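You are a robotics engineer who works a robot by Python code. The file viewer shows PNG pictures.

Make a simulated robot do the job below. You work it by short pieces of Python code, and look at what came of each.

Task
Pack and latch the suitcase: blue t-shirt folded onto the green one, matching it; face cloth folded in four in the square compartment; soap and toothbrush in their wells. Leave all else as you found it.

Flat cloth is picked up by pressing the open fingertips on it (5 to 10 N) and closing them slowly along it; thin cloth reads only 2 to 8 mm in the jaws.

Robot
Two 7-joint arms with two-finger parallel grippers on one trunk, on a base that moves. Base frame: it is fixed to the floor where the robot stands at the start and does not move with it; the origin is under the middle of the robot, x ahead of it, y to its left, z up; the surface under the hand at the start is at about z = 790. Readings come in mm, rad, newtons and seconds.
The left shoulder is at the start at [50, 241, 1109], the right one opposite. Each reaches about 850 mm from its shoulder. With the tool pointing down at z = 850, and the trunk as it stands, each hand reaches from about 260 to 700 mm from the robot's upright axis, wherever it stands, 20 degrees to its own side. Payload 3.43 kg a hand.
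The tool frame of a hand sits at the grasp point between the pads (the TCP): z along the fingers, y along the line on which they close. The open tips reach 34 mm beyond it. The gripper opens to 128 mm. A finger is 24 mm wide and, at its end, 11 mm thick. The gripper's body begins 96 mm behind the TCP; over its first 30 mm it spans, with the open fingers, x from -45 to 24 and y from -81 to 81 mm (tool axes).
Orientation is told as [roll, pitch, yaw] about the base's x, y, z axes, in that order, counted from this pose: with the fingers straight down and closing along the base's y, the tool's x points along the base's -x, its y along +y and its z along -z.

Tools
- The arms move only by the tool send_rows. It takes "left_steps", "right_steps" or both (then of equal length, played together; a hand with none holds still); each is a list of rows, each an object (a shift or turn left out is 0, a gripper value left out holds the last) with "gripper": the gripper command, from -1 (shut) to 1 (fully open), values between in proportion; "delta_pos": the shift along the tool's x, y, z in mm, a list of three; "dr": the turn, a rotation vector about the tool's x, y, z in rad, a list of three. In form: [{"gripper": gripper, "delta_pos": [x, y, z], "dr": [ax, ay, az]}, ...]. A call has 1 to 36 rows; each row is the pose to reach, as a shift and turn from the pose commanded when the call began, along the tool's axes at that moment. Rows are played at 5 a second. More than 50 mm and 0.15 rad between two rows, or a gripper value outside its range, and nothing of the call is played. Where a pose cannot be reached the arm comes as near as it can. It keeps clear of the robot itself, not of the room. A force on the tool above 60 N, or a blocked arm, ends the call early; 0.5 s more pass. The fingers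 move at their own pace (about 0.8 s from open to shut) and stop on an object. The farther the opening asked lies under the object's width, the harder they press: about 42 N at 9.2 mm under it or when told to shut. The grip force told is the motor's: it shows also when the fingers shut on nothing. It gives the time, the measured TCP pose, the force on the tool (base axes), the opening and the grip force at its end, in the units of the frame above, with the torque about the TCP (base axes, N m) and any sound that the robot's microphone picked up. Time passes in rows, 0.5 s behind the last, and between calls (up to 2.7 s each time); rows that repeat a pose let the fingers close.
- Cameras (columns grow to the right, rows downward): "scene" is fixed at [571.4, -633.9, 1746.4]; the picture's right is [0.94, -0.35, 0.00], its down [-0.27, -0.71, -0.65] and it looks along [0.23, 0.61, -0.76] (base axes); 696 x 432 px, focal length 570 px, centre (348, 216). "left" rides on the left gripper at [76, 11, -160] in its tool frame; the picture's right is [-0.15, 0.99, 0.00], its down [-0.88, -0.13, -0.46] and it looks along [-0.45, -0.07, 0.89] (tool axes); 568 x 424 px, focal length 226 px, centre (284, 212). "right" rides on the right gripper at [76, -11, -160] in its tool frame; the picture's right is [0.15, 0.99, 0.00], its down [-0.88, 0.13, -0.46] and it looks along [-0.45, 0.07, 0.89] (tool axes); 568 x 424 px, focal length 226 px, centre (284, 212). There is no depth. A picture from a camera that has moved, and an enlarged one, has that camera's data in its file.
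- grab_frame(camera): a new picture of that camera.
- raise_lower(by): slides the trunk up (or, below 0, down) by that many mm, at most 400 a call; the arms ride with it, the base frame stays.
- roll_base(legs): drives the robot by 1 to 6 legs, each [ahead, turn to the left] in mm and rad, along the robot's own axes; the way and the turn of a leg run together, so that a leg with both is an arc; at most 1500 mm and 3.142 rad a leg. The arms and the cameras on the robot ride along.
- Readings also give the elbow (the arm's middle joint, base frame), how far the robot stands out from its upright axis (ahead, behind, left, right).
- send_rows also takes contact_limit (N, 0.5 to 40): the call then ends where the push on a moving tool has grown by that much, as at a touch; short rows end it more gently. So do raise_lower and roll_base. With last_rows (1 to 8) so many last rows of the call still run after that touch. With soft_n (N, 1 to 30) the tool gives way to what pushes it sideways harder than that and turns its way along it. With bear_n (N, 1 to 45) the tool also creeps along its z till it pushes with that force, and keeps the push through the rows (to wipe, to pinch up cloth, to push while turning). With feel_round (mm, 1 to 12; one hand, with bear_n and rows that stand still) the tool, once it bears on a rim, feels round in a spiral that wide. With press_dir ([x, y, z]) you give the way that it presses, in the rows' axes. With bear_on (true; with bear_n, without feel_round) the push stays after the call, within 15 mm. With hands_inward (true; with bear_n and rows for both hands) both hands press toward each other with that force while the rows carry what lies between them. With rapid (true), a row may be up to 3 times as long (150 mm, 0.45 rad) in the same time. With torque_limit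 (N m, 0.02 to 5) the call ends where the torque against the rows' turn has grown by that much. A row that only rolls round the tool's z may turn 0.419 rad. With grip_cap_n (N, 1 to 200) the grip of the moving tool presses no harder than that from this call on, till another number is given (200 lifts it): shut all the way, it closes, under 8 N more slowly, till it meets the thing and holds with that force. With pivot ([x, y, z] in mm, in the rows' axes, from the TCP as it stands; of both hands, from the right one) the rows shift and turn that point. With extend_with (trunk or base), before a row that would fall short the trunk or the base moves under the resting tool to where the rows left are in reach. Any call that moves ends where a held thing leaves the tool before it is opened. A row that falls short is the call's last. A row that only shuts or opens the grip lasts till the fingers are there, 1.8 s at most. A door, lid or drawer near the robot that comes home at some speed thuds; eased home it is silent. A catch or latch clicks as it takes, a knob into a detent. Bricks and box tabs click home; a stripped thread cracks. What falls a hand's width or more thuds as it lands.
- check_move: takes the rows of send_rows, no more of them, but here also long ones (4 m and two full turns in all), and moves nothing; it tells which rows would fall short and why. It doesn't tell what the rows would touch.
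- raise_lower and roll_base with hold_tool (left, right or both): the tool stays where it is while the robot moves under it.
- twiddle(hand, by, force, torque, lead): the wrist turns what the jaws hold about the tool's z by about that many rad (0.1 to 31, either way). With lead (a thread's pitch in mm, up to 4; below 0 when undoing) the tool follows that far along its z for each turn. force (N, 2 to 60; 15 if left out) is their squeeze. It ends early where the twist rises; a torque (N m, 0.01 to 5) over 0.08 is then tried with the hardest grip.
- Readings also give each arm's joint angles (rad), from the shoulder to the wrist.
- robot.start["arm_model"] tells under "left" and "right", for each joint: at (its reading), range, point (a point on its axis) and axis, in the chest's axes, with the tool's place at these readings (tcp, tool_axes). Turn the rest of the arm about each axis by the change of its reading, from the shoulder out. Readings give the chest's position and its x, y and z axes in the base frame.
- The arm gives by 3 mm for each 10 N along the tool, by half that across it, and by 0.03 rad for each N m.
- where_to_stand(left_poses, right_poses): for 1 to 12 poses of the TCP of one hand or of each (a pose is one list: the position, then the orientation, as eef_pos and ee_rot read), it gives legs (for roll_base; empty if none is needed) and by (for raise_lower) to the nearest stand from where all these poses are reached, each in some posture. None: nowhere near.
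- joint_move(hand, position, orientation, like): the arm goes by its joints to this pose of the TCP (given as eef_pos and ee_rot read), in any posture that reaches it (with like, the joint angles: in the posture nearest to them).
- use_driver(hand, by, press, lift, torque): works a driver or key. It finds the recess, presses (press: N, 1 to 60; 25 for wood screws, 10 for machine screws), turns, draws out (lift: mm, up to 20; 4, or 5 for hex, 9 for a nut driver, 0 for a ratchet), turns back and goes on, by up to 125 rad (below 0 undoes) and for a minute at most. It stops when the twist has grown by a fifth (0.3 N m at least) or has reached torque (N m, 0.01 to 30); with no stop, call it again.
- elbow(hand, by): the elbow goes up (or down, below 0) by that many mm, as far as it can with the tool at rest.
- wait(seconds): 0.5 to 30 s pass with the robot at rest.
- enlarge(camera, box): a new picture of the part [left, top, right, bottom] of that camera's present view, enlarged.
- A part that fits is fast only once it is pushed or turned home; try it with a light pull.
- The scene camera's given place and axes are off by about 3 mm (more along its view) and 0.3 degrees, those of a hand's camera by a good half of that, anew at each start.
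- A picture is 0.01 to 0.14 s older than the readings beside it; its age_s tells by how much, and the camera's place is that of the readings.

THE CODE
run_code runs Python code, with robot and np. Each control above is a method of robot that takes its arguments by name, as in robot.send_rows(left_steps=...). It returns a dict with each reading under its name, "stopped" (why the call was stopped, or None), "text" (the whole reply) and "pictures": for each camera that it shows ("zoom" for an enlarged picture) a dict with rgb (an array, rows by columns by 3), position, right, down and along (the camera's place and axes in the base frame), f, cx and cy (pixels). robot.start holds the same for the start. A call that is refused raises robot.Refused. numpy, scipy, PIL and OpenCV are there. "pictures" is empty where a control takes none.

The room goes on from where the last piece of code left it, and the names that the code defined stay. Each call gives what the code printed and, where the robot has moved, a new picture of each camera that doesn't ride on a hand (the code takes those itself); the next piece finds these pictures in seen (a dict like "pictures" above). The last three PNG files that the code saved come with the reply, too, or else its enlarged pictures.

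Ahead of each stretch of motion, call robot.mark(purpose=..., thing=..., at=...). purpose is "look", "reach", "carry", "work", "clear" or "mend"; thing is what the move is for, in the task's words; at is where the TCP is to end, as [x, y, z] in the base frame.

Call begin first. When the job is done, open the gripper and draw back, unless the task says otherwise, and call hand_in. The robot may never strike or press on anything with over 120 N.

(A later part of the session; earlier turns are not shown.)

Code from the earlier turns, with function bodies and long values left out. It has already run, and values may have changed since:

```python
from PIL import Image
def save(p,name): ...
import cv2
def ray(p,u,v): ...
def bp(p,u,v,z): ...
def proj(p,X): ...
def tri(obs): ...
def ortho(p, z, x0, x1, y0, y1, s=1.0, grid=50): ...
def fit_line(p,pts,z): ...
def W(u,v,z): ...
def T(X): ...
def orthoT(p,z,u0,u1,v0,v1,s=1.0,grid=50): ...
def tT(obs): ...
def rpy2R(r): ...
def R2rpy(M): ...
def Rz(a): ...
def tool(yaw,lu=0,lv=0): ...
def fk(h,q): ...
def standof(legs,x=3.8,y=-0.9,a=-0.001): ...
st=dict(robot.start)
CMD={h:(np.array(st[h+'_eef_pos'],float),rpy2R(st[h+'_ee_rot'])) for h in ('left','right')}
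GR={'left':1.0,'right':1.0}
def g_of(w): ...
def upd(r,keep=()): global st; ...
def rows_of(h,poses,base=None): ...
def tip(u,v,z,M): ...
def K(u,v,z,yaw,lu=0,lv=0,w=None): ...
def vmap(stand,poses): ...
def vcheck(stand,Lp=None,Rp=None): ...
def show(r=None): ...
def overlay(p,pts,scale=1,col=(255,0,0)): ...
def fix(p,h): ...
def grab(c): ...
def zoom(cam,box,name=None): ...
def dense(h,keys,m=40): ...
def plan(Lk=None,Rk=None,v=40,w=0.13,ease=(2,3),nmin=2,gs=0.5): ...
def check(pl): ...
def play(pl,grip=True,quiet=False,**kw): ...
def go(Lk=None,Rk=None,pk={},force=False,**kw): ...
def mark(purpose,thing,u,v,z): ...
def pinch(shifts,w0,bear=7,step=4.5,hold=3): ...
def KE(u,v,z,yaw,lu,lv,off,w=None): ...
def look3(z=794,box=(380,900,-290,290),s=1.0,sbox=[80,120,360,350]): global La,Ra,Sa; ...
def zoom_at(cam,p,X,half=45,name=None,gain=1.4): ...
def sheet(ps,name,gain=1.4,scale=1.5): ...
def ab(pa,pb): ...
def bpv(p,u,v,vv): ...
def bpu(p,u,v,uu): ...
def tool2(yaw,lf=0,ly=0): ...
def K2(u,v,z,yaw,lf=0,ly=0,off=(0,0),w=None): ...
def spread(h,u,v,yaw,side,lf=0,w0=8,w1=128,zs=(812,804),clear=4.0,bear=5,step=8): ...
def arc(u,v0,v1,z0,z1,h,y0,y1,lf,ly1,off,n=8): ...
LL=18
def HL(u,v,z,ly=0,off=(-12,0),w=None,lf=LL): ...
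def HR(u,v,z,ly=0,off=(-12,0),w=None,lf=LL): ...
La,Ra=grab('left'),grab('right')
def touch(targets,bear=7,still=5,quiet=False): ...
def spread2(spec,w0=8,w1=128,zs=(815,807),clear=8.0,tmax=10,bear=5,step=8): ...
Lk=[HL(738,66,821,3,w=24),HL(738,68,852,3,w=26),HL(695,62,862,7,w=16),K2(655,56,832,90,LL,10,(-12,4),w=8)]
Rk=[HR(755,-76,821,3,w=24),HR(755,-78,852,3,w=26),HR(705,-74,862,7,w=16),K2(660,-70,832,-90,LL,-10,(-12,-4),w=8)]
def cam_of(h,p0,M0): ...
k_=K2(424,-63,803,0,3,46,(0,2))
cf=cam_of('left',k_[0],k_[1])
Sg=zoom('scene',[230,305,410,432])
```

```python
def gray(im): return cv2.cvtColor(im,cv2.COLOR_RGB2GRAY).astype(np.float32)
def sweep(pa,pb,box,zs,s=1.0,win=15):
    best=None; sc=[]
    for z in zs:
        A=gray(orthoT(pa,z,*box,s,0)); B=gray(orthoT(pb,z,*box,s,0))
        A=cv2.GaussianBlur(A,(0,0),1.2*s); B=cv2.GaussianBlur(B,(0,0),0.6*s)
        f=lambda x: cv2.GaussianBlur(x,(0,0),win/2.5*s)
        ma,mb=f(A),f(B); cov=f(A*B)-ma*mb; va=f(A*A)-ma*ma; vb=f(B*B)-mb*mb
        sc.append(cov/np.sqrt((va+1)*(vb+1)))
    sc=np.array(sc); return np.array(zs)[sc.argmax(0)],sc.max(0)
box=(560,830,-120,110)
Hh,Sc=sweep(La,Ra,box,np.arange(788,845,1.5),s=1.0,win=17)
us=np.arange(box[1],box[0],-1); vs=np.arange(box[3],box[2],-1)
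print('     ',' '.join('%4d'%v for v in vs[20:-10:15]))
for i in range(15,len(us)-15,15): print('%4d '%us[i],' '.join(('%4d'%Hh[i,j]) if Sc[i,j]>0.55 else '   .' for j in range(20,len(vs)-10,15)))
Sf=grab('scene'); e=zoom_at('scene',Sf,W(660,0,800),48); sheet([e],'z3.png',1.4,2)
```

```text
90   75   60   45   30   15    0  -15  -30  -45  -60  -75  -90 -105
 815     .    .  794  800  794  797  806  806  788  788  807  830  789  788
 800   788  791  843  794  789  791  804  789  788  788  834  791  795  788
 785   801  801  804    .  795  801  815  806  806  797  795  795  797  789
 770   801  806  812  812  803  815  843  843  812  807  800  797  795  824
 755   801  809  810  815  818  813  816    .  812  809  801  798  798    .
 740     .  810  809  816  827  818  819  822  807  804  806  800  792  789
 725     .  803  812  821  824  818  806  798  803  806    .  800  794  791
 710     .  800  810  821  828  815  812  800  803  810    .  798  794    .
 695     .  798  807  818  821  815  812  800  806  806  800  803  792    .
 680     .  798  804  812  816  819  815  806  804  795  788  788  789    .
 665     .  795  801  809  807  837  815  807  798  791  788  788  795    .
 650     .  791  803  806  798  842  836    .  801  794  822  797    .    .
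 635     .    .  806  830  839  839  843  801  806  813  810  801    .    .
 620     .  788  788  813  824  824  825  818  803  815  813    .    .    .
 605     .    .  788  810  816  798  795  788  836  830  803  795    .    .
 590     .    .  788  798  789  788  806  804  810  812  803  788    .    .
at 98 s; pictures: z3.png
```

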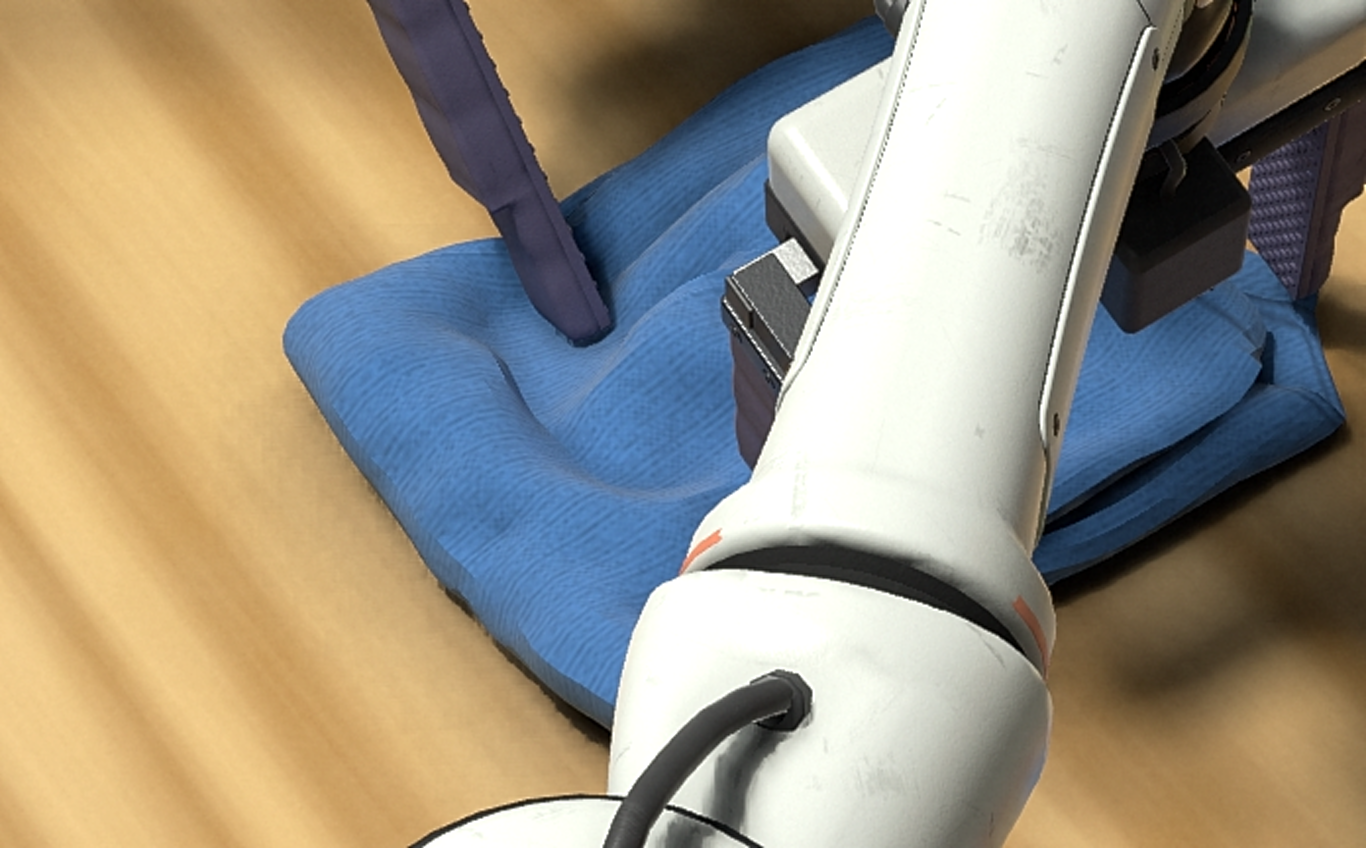

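```python
mark('reach','blue t-shirt',596,-9,870)
Lk=[HL(725,62,835,3,w=120),HL(700,110,885,2,w=80,lf=14),K2(650,190,905,90,8,0,w=40)]
Rk=[HR(728,-72,838,3,w=120),HR(670,-45,868,4,w=75,lf=9),K2(597,-9,838,-90,0,-4,w=42)]
go(Lk,Rk)
look3(z=805,box=(500,860,-150,150),s=1.9)
```

```text
8 rows; every row is in reach
t 99.6 stopped None base [138.3  -3.2] 0.3 chest z 1108.6
  left tip [649.9 190.4 902.6] z [0.01, -0.14, -0.99] y [-1.0, -0.0, -0.01] w 40.2 gf 0.0 F [ 0.6  0.9 -0.6] elb [ 424.6  429.2 1169. ] q [1.83, 0.72, -1.76, 1.55, -1.28, 1.46, -0.77]
  right tip [597.5  -8.9 836.8] z [0.07, 0.0, -1.0] y [1.0, -0.0, 0.07] w 42.0 gf 0.0 F [-0.2  0.1  2.1] elb [ 495.7 -298.9 1104. ] q [1.55, 0.24, -1.56, 1.6, -1.66, 1.56, -0.21]
at 100 s; pictures: scene, z1.png, o2.png, o3.png
```

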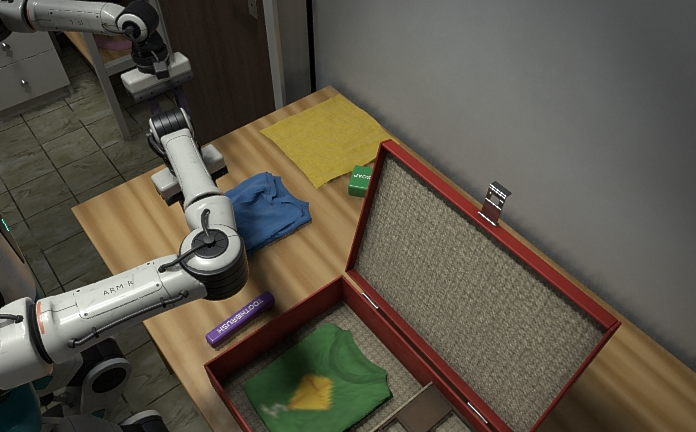

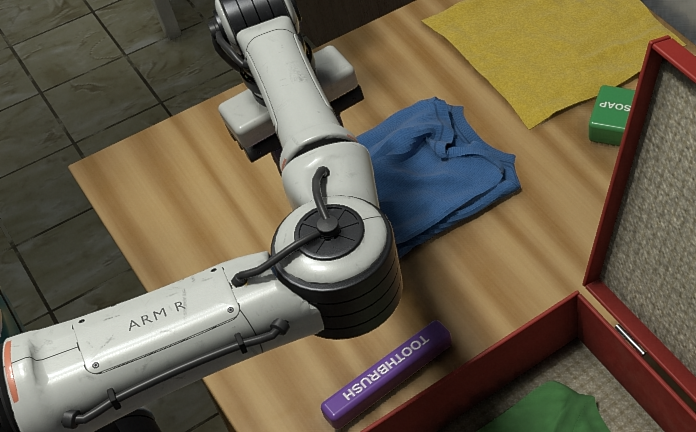

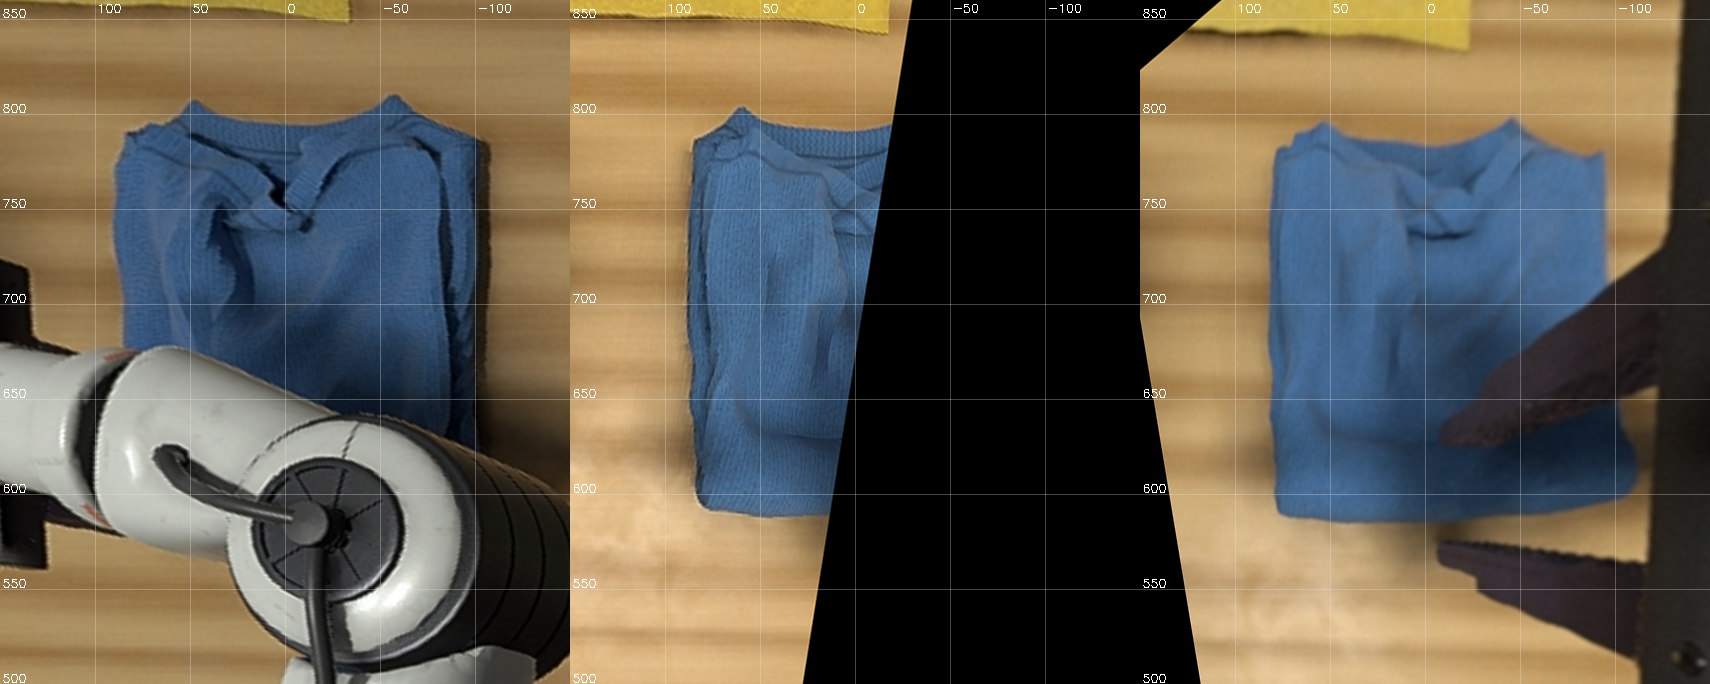

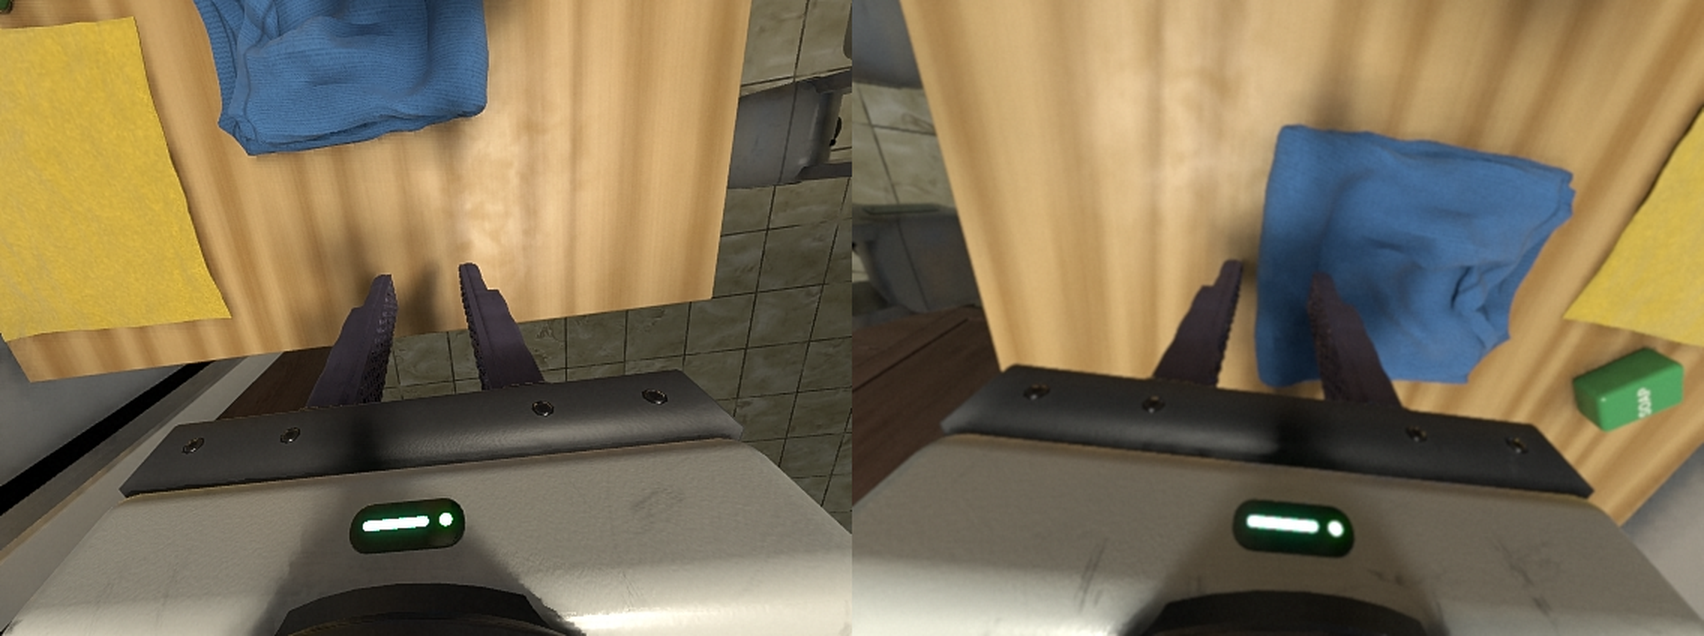

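```python
mark('work','blue t-shirt',612,-10,828)
touch({'right':[K2(597,-10,z,-90,0,-4) for z in (822,808,799)]},bear=6,still=4)
pinch({'right':(17,0,0)},42,bear=6,step=5)
Ra=grab('right'); La=grab('left')
zb=zoom('right',[170,40,450,250]); za=zoom('left',[130,0,370,180]); sheet([za,zb],'z1.png')
Sa=zoom('scene',[160,140,340,260],'z2.png')
```

```text
not yet pressing [('right', [0.8, 0.0, 0.4])]
not yet pressing [('right', [1.3, 0.6, 1.8])]
t 103.5 stopped None base [138.3  -3.2] 0.3 chest z 1108.6
  left tip [649.8 190.  902.8] z [0.01, -0.14, -0.99] y [-1.0, -0.0, -0.01] w 40.2 gf 0.1 F [ 0.6  0.5 -0.6] elb [ 425.2  428.  1168.9] q [1.83, 0.72, -1.76, 1.55, -1.28, 1.46, -0.78]
  right tip [598.4  -9.3 794.2] z [0.07, 0.0, -1.0] y [1.0, -0.0, 0.07] w 41.6 gf 0.1 F [-1.2 -0.   4.5] elb [ 494.7 -298.5 1082. ] q [1.48, 0.24, -1.61, 1.59, -1.72, 1.49, -0.21]
  > left_mean force: [0.37, 0.7, -0.68]
  > right_mean force: [-0.05, -0.17, 2.81]
t 106.1 stopped None base [138.3  -3.2] 0.3 chest z 1108.6
  left tip [649.6 190.  903. ] z [0.01, -0.14, -0.99] y [-1.0, -0.0, -0.01] w 40.2 gf 0.2 F [ 0.6  0.6 -0.4] elb [ 425.2  428.  1168.9] q [1.83, 0.72, -1.76, 1.55, -1.28, 1.46, -0.78]
  right tip [614.5  -8.9 794.6] z [0.07, 0.0, -1.0] y [1.0, -0.0, 0.07] w 5.2 gf 7.4 F [-2.1 -0.4  6.3] elb [ 495.5 -292.5 1082. ] q [1.49, 0.22, -1.61, 1.51, -1.72, 1.49, -0.26]
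  > left_mean force: [0.4, 0.74, -0.56]
  > right_mean force: [-1.96, -0.75, 6.27]
at 109 s; pictures: scene, z1.png, z2.png
```

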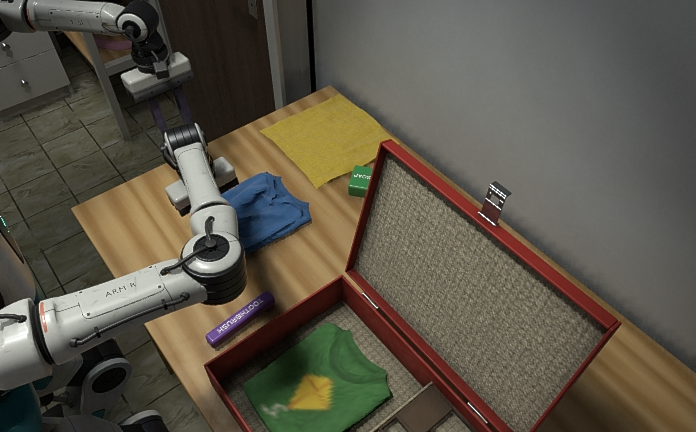

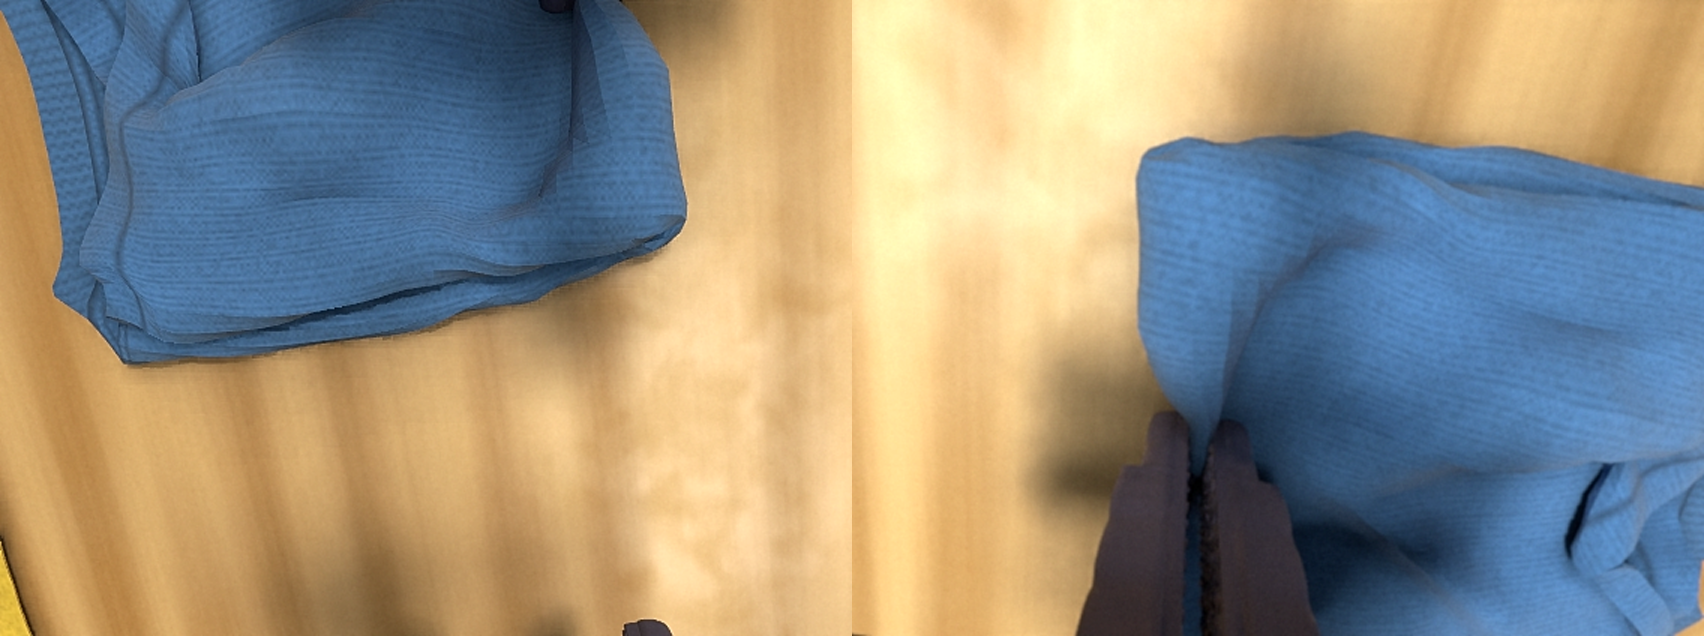

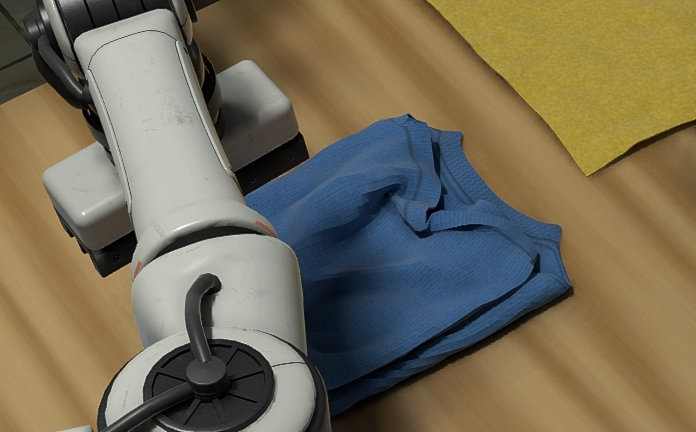

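```python
mark('carry','blue t-shirt',660,-40,1075)
Rk=[K2(626,-9,840,-90,0,-8),K2(668,-10,925,-90,0,-10),K2(690,-16,990,-90,0,-8),K2(660,-45,1045,-98,0,-4)]
go(None,Rk,pk=dict(v=22,w=0.08))
Ra=grab('right'); La=grab('left'); Sf=grab('scene')
e=zoom_at('scene',Sf,W(660,-45,950),75); sheet([e,Ra],'z1.png',1.3,1.5)
```

```text
16 rows; every row is in reach
t 113.3 stopped None base [138.3  -3.1] 0.3 chest z 1108.9
  left tip [650.  190.  902.8] z [0.01, -0.14, -0.99] y [-1.0, -0.0, -0.01] w 40.2 gf 0.0 F [ 0.6  1.1 -0.7] elb [ 425.2  428.  1168.9] q [1.83, 0.72, -1.76, 1.55, -1.28, 1.46, -0.78]
  right tip [ 660.7  -45.4 1043. ] z [0.07, -0.01, -1.0] y [0.99, -0.13, 0.07] w 5.2 gf 6.6 F [0.1 0.3 0. ] elb [ 475.1 -277.6 1227. ] q [1.96, 0.18, -1.52, 1.14, -1.33, 1.81, -0.43]
at 115 s; pictures: scene, z1.png
```

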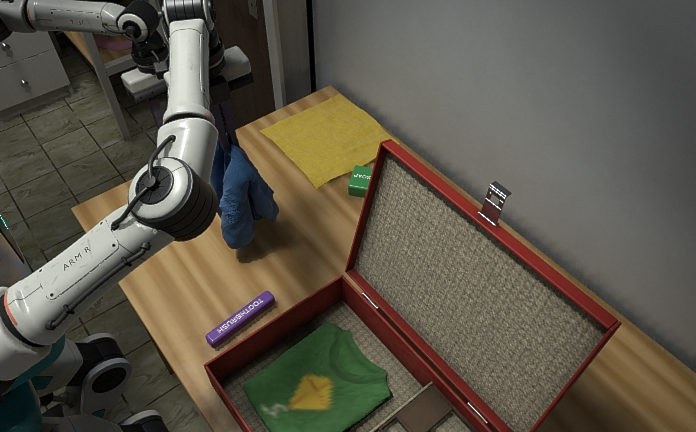

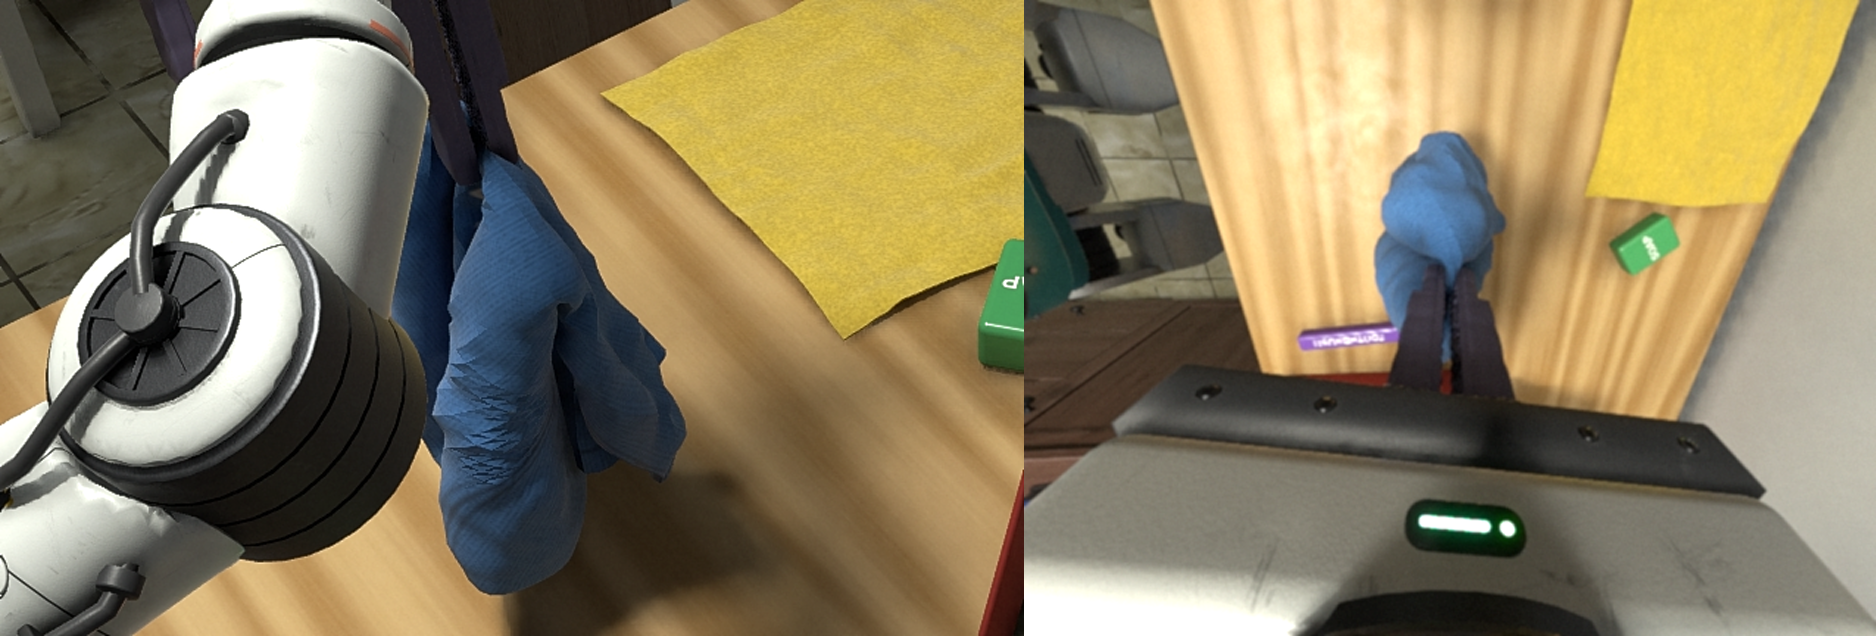

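```python
e=zoom_at('scene',Sf,W(660,-45,930),58); sheet([e],'z1.png',1.6,2)
zb=zoom('right',[190,60,380,260]); sheet([zb,La],'z2.png',1.2,1.5)
print([ (n,proj(e,W(660,v,z))*2*424/432) for n,v,z in [('c',-45,1043),('Ltop',45,1043),('Rtop',-135,1043),('Lbot',45,850),('Rbot',-135,850)]])
```

```text
[('c', array([618.8, 116.5])), ('Ltop', array([439.8, -69.1])), ('Rtop', array([814.5, 319.6])), ('Lbot', array([563.5, 439.8])), ('Rbot', array([899.8, 819.7]))]
at 115 s; pictures: z1.png, z2.png
```

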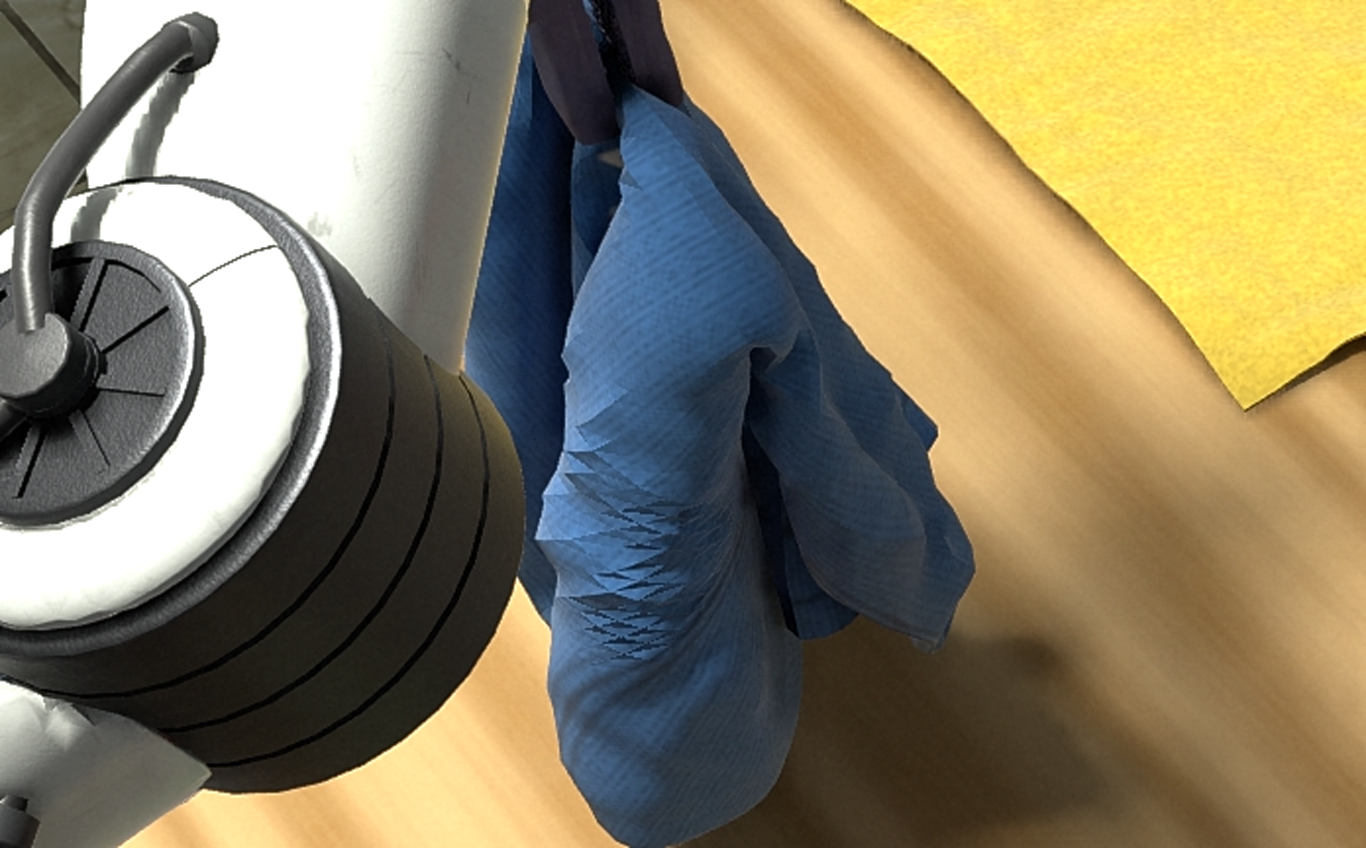

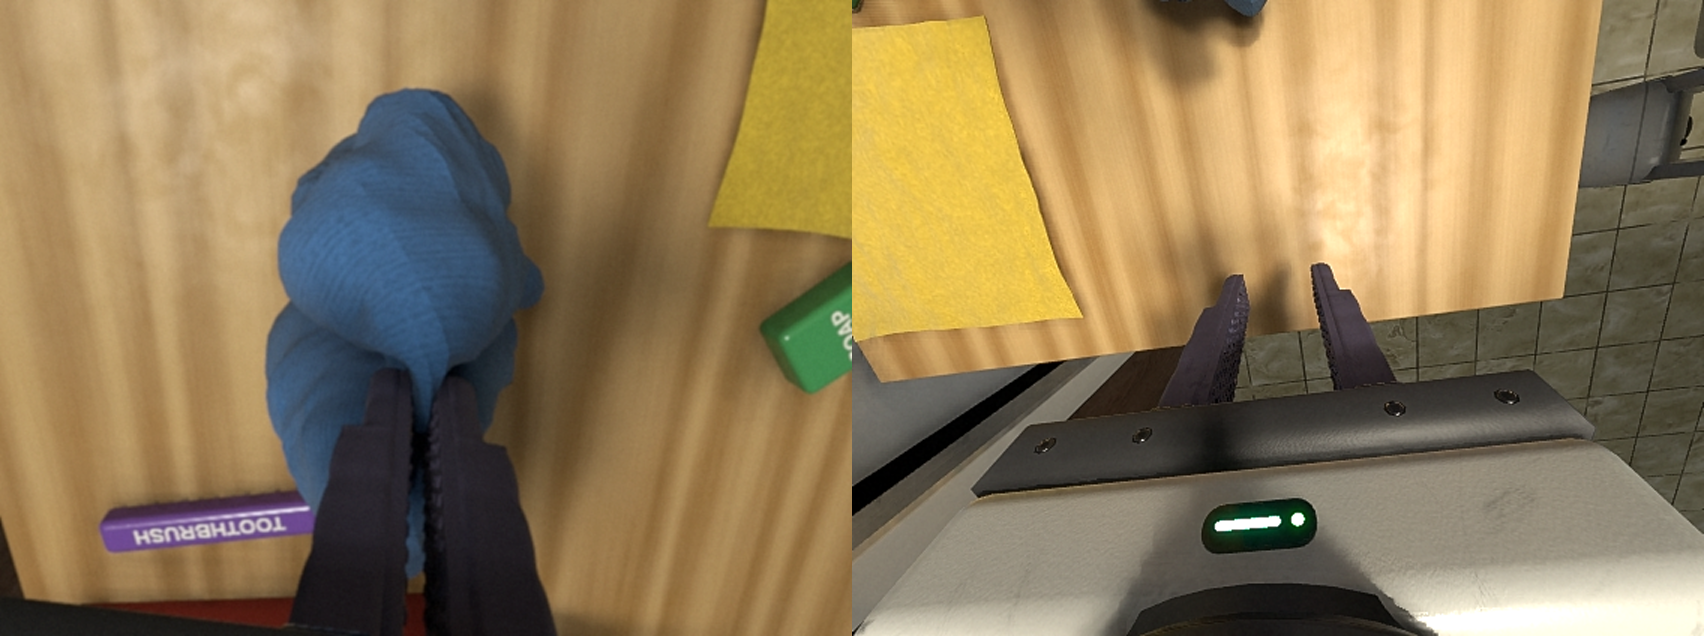

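```python
def KT(u,v,z,yaw,lu=0,lv=0,w=None): return K(u,v,z,yaw,lu,lv,w)
Rk=[KT(625,-130,1080,-125,-10),KT(600,-235,1092,-175,-14),KT(600,-340,1092,-228,-18),KT(625,-419,1075,-270,-24)]
lay=[KT(665,-419,1015,-270,-28),KT(620,-419,985,-270,-30),KT(560,-419,935,-270,-30),KT(515,-419,875,-270,-30),KT(494,-419,826,-270,-30)]
print(vcheck(None,None,Rk+lay))
print([bpv(e,u/1.963,v/1.963,vv) for u,v,vv in [(640,845,-125),(940,650,-125),(790,340,-130)]])
```

```text
every row is in reach
[array([ 590.5, -125. ,  884.9]), array([ 684.8, -125. ,  894.2]), array([ 655.2, -130. , 1035.3])]
at 115 s; pictures: scene
```

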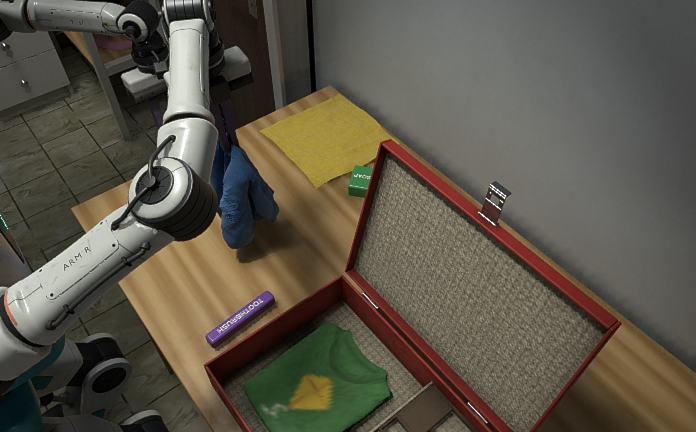

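```python
Rk=[KT(635,-130,1075,-125,-4),KT(612,-235,1088,-175,-3),KT(612,-340,1088,-228,-8),KT(630,-419,1072,-270,-20)]
mark('carry','blue t-shirt',618,-419,1104)
go(None,Rk,pk=dict(v=30,w=0.11,ease=(3,4)))
Ra=grab('right'); Sf=grab('scene')
e=zoom_at('scene',Sf,W(630,-419,950),110); sheet([e],'z1.png',1.5,2); sheet([Ra],'z2.png',1.2,2)
```

```text
32 rows; every row is in reach
t 122.1 stopped None base [138.3  -3.2] 0.3 chest z 1109.5
  left tip [650.  190.  902.7] z [0.01, -0.14, -0.99] y [-1.0, -0.0, -0.01] w 40.2 gf 0.0 F [ 0.6  0.1 -0.5] elb [ 425.2  428.  1168.9] q [1.83, 0.72, -1.76, 1.55, -1.28, 1.46, -0.78]
  right tip [ 630.7 -418.8 1069.4] z [0.34, 0.0, -0.94] y [-0.94, 0.0, -0.34] w 5.2 gf 6.1 F [0.2 0.2 0.2] elb [ 285.7 -525.7 1200. ] q [2.39, 1.2, -1.91, 1.64, -1.4, 1.66, 2.0]
at 124 s; pictures: scene, z1.png, z2.png
```

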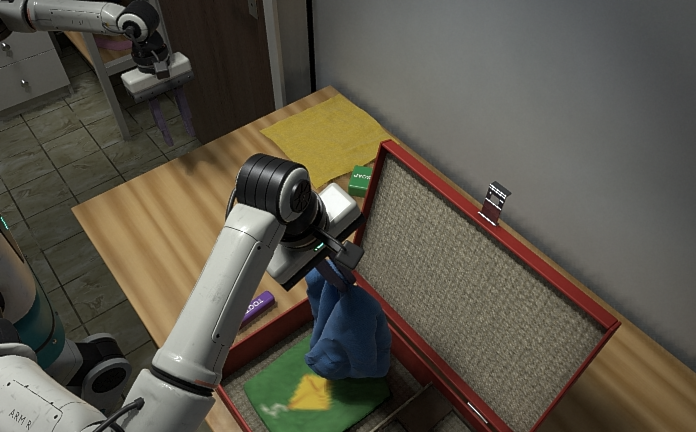

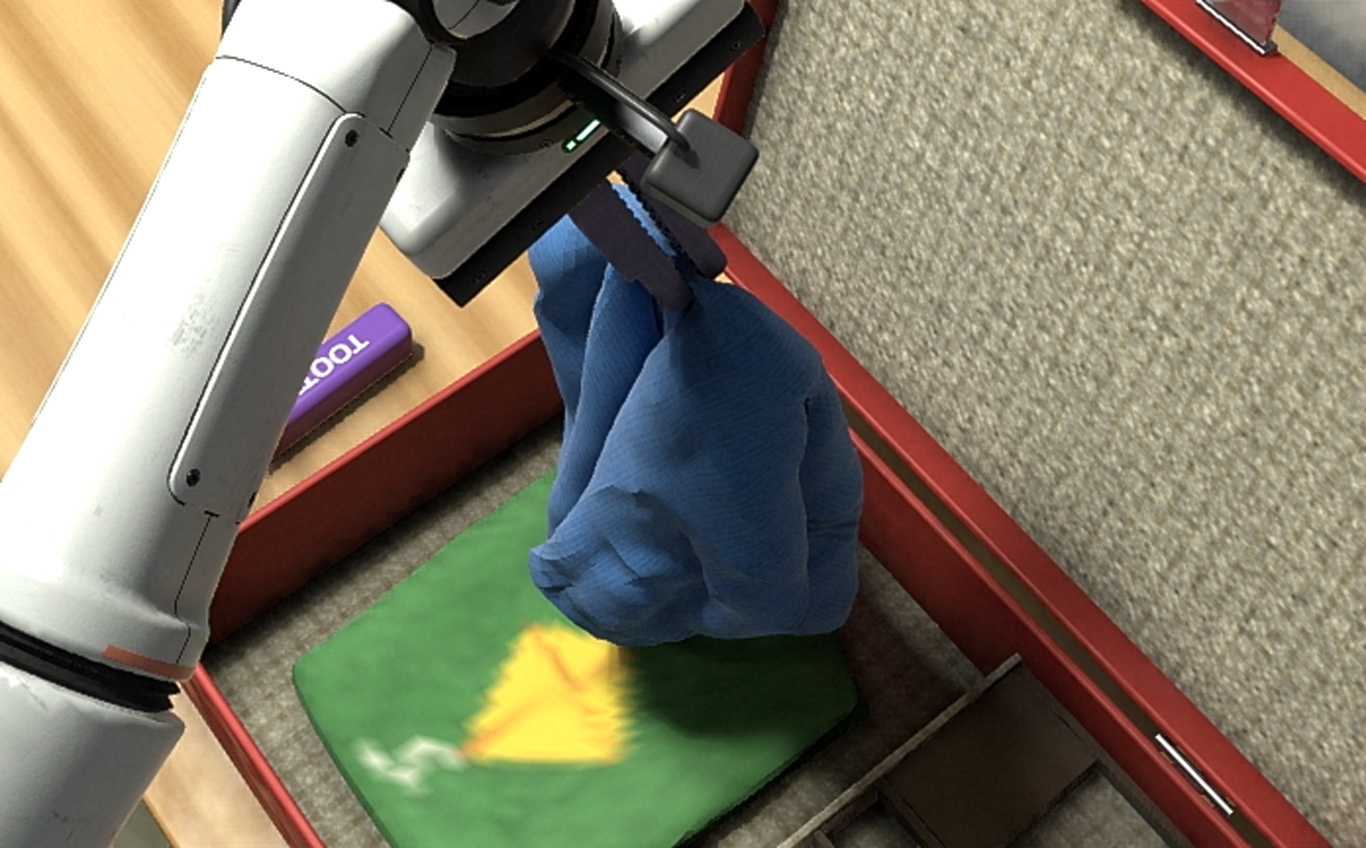

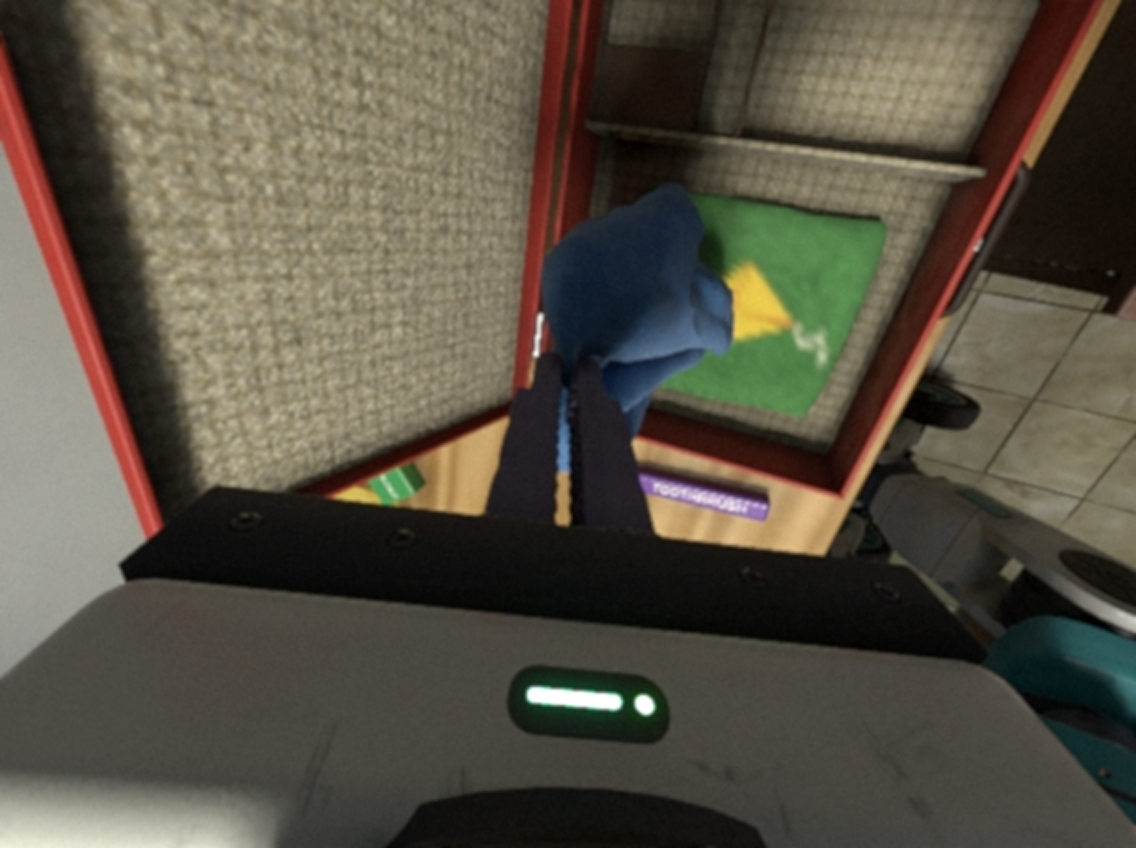

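```python
Rcase1=Ra
lay=[KT(672,-419,1035,-270,-26),KT(676,-419,1006,-270,-30),KT(638,-419,990,-270,-30),KT(608,-419,972,-270,-30),KT(580,-419,946,-270,-30),KT(549,-419,913,-270,-30),KT(518,-419,872,-270,-30),KT(503,-419,842,-270,-30)]
mark('carry','blue t-shirt',486,-419,871)
go(None,lay,pk=dict(v=14,w=0.08))
Ra=grab('right'); Sf=grab('scene')
e=zoom('scene',[200,280,440,432]); sheet([e],'z1.png',1.5,2); sheet([Ra],'z2.png',1.2,2)
Image.fromarray(np.hstack([orthoT(p,820,400,760,-600,-260,2.3,25) for p in (e,Ra)])).save('o2.png')
```

```text
27 rows; every row is in reach
t 129.8 stopped None base [138.3  -3.1] 0.3 chest z 1109.1
  left tip [650.1 190.  902.7] z [0.01, -0.14, -0.99] y [-1.0, -0.0, -0.01] w 40.2 gf 0.2 F [ 0.  -0.3 -0.5] elb [ 425.2  428.  1168.9] q [1.83, 0.72, -1.76, 1.55, -1.28, 1.46, -0.78]
  right tip [ 503.9 -419.4  840.4] z [0.5, -0.0, -0.87] y [-0.87, -0.0, -0.5] w 5.2 gf 6.7 F [-0.7  1.4  0.1] elb [  92.2 -530.1 1034. ] q [2.13, 2.03, -2.14, 2.42, -2.0, 1.25, 2.04]
at 131 s; pictures: scene, z1.png, z2.png, o2.png
```

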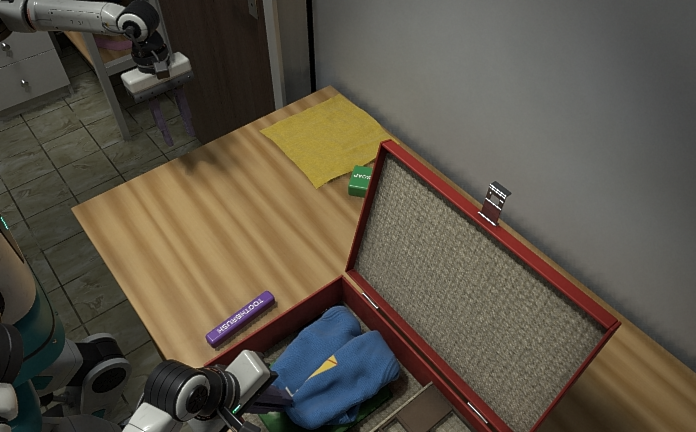

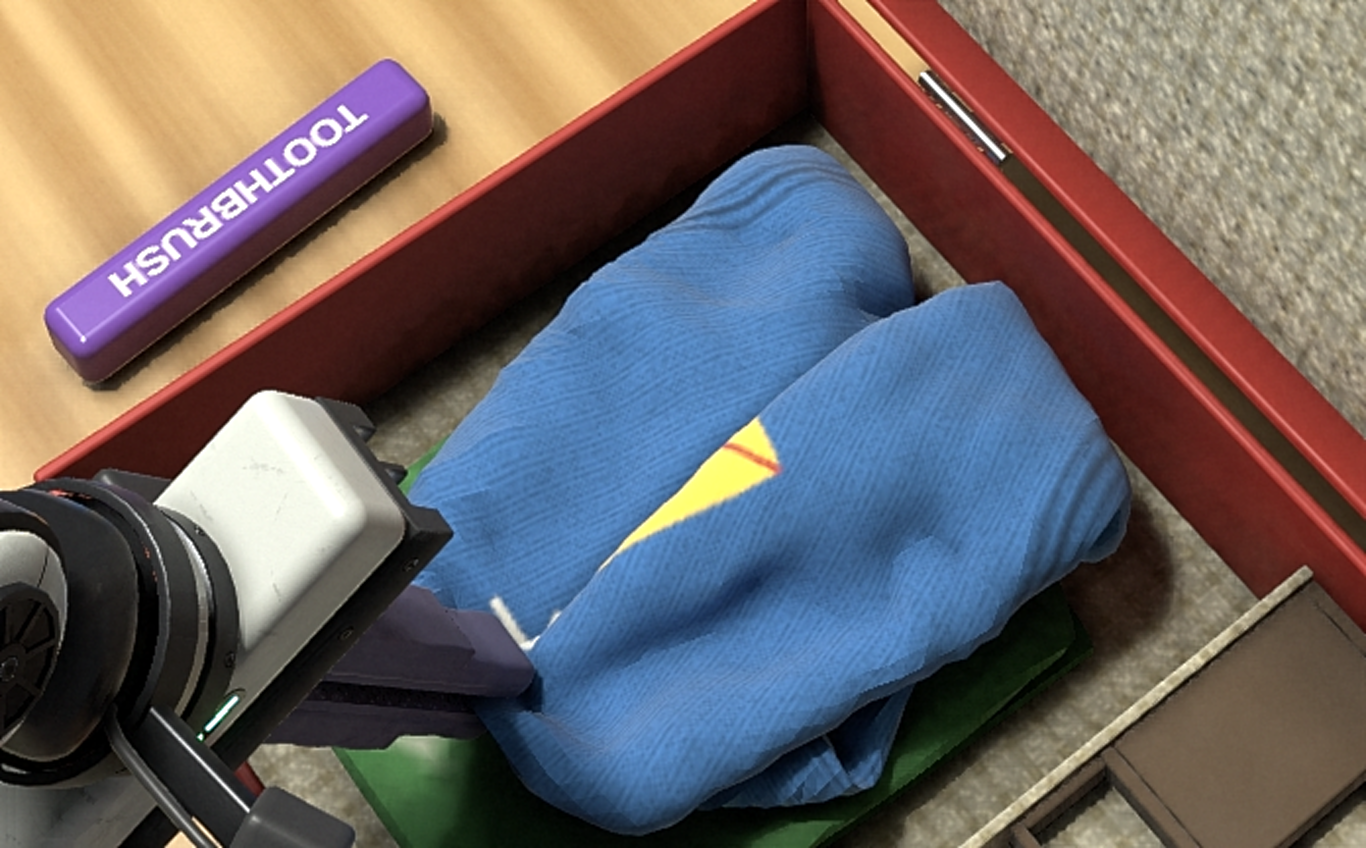

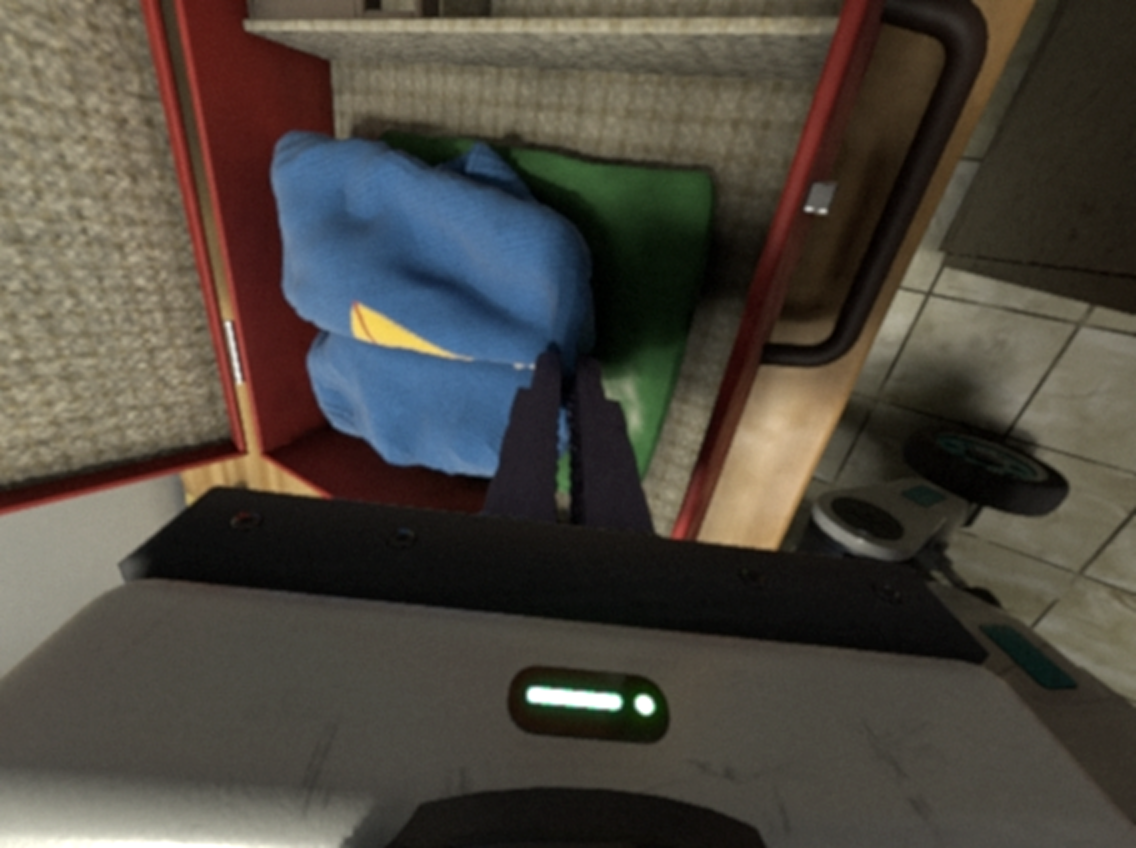

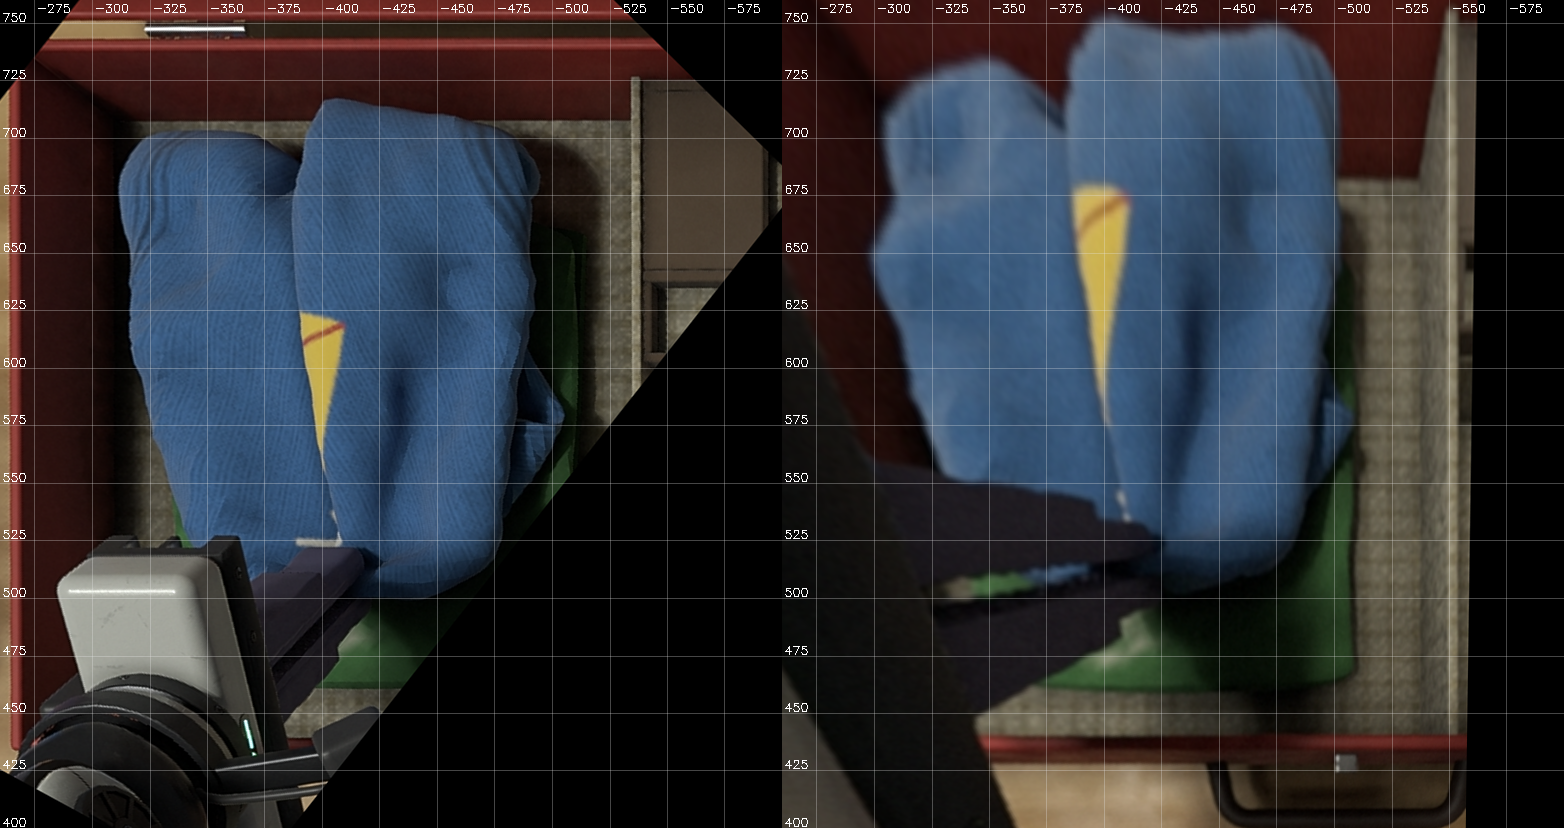

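```python
up=[KT(535,-419,915,-270,-28),KT(590,-419,1010,-270,-20),KT(595,-410,1085,-270,-12),KT(560,-240,1092,-270,-6),KT(490,-70,1060,-270,-3),KT(462,-10,1022,-270,0)]
dn=[KT(470,-10,992,-270,6),KT(515,-10,975,-270,12),KT(570,-10,935,-270,16),KT(615,-10,872,-270,16),KT(648,-10,812,-270,14)]
print(vcheck(None,None,up+dn))
```

```text
every row is in reach
at 135 s; pictures: scene
```

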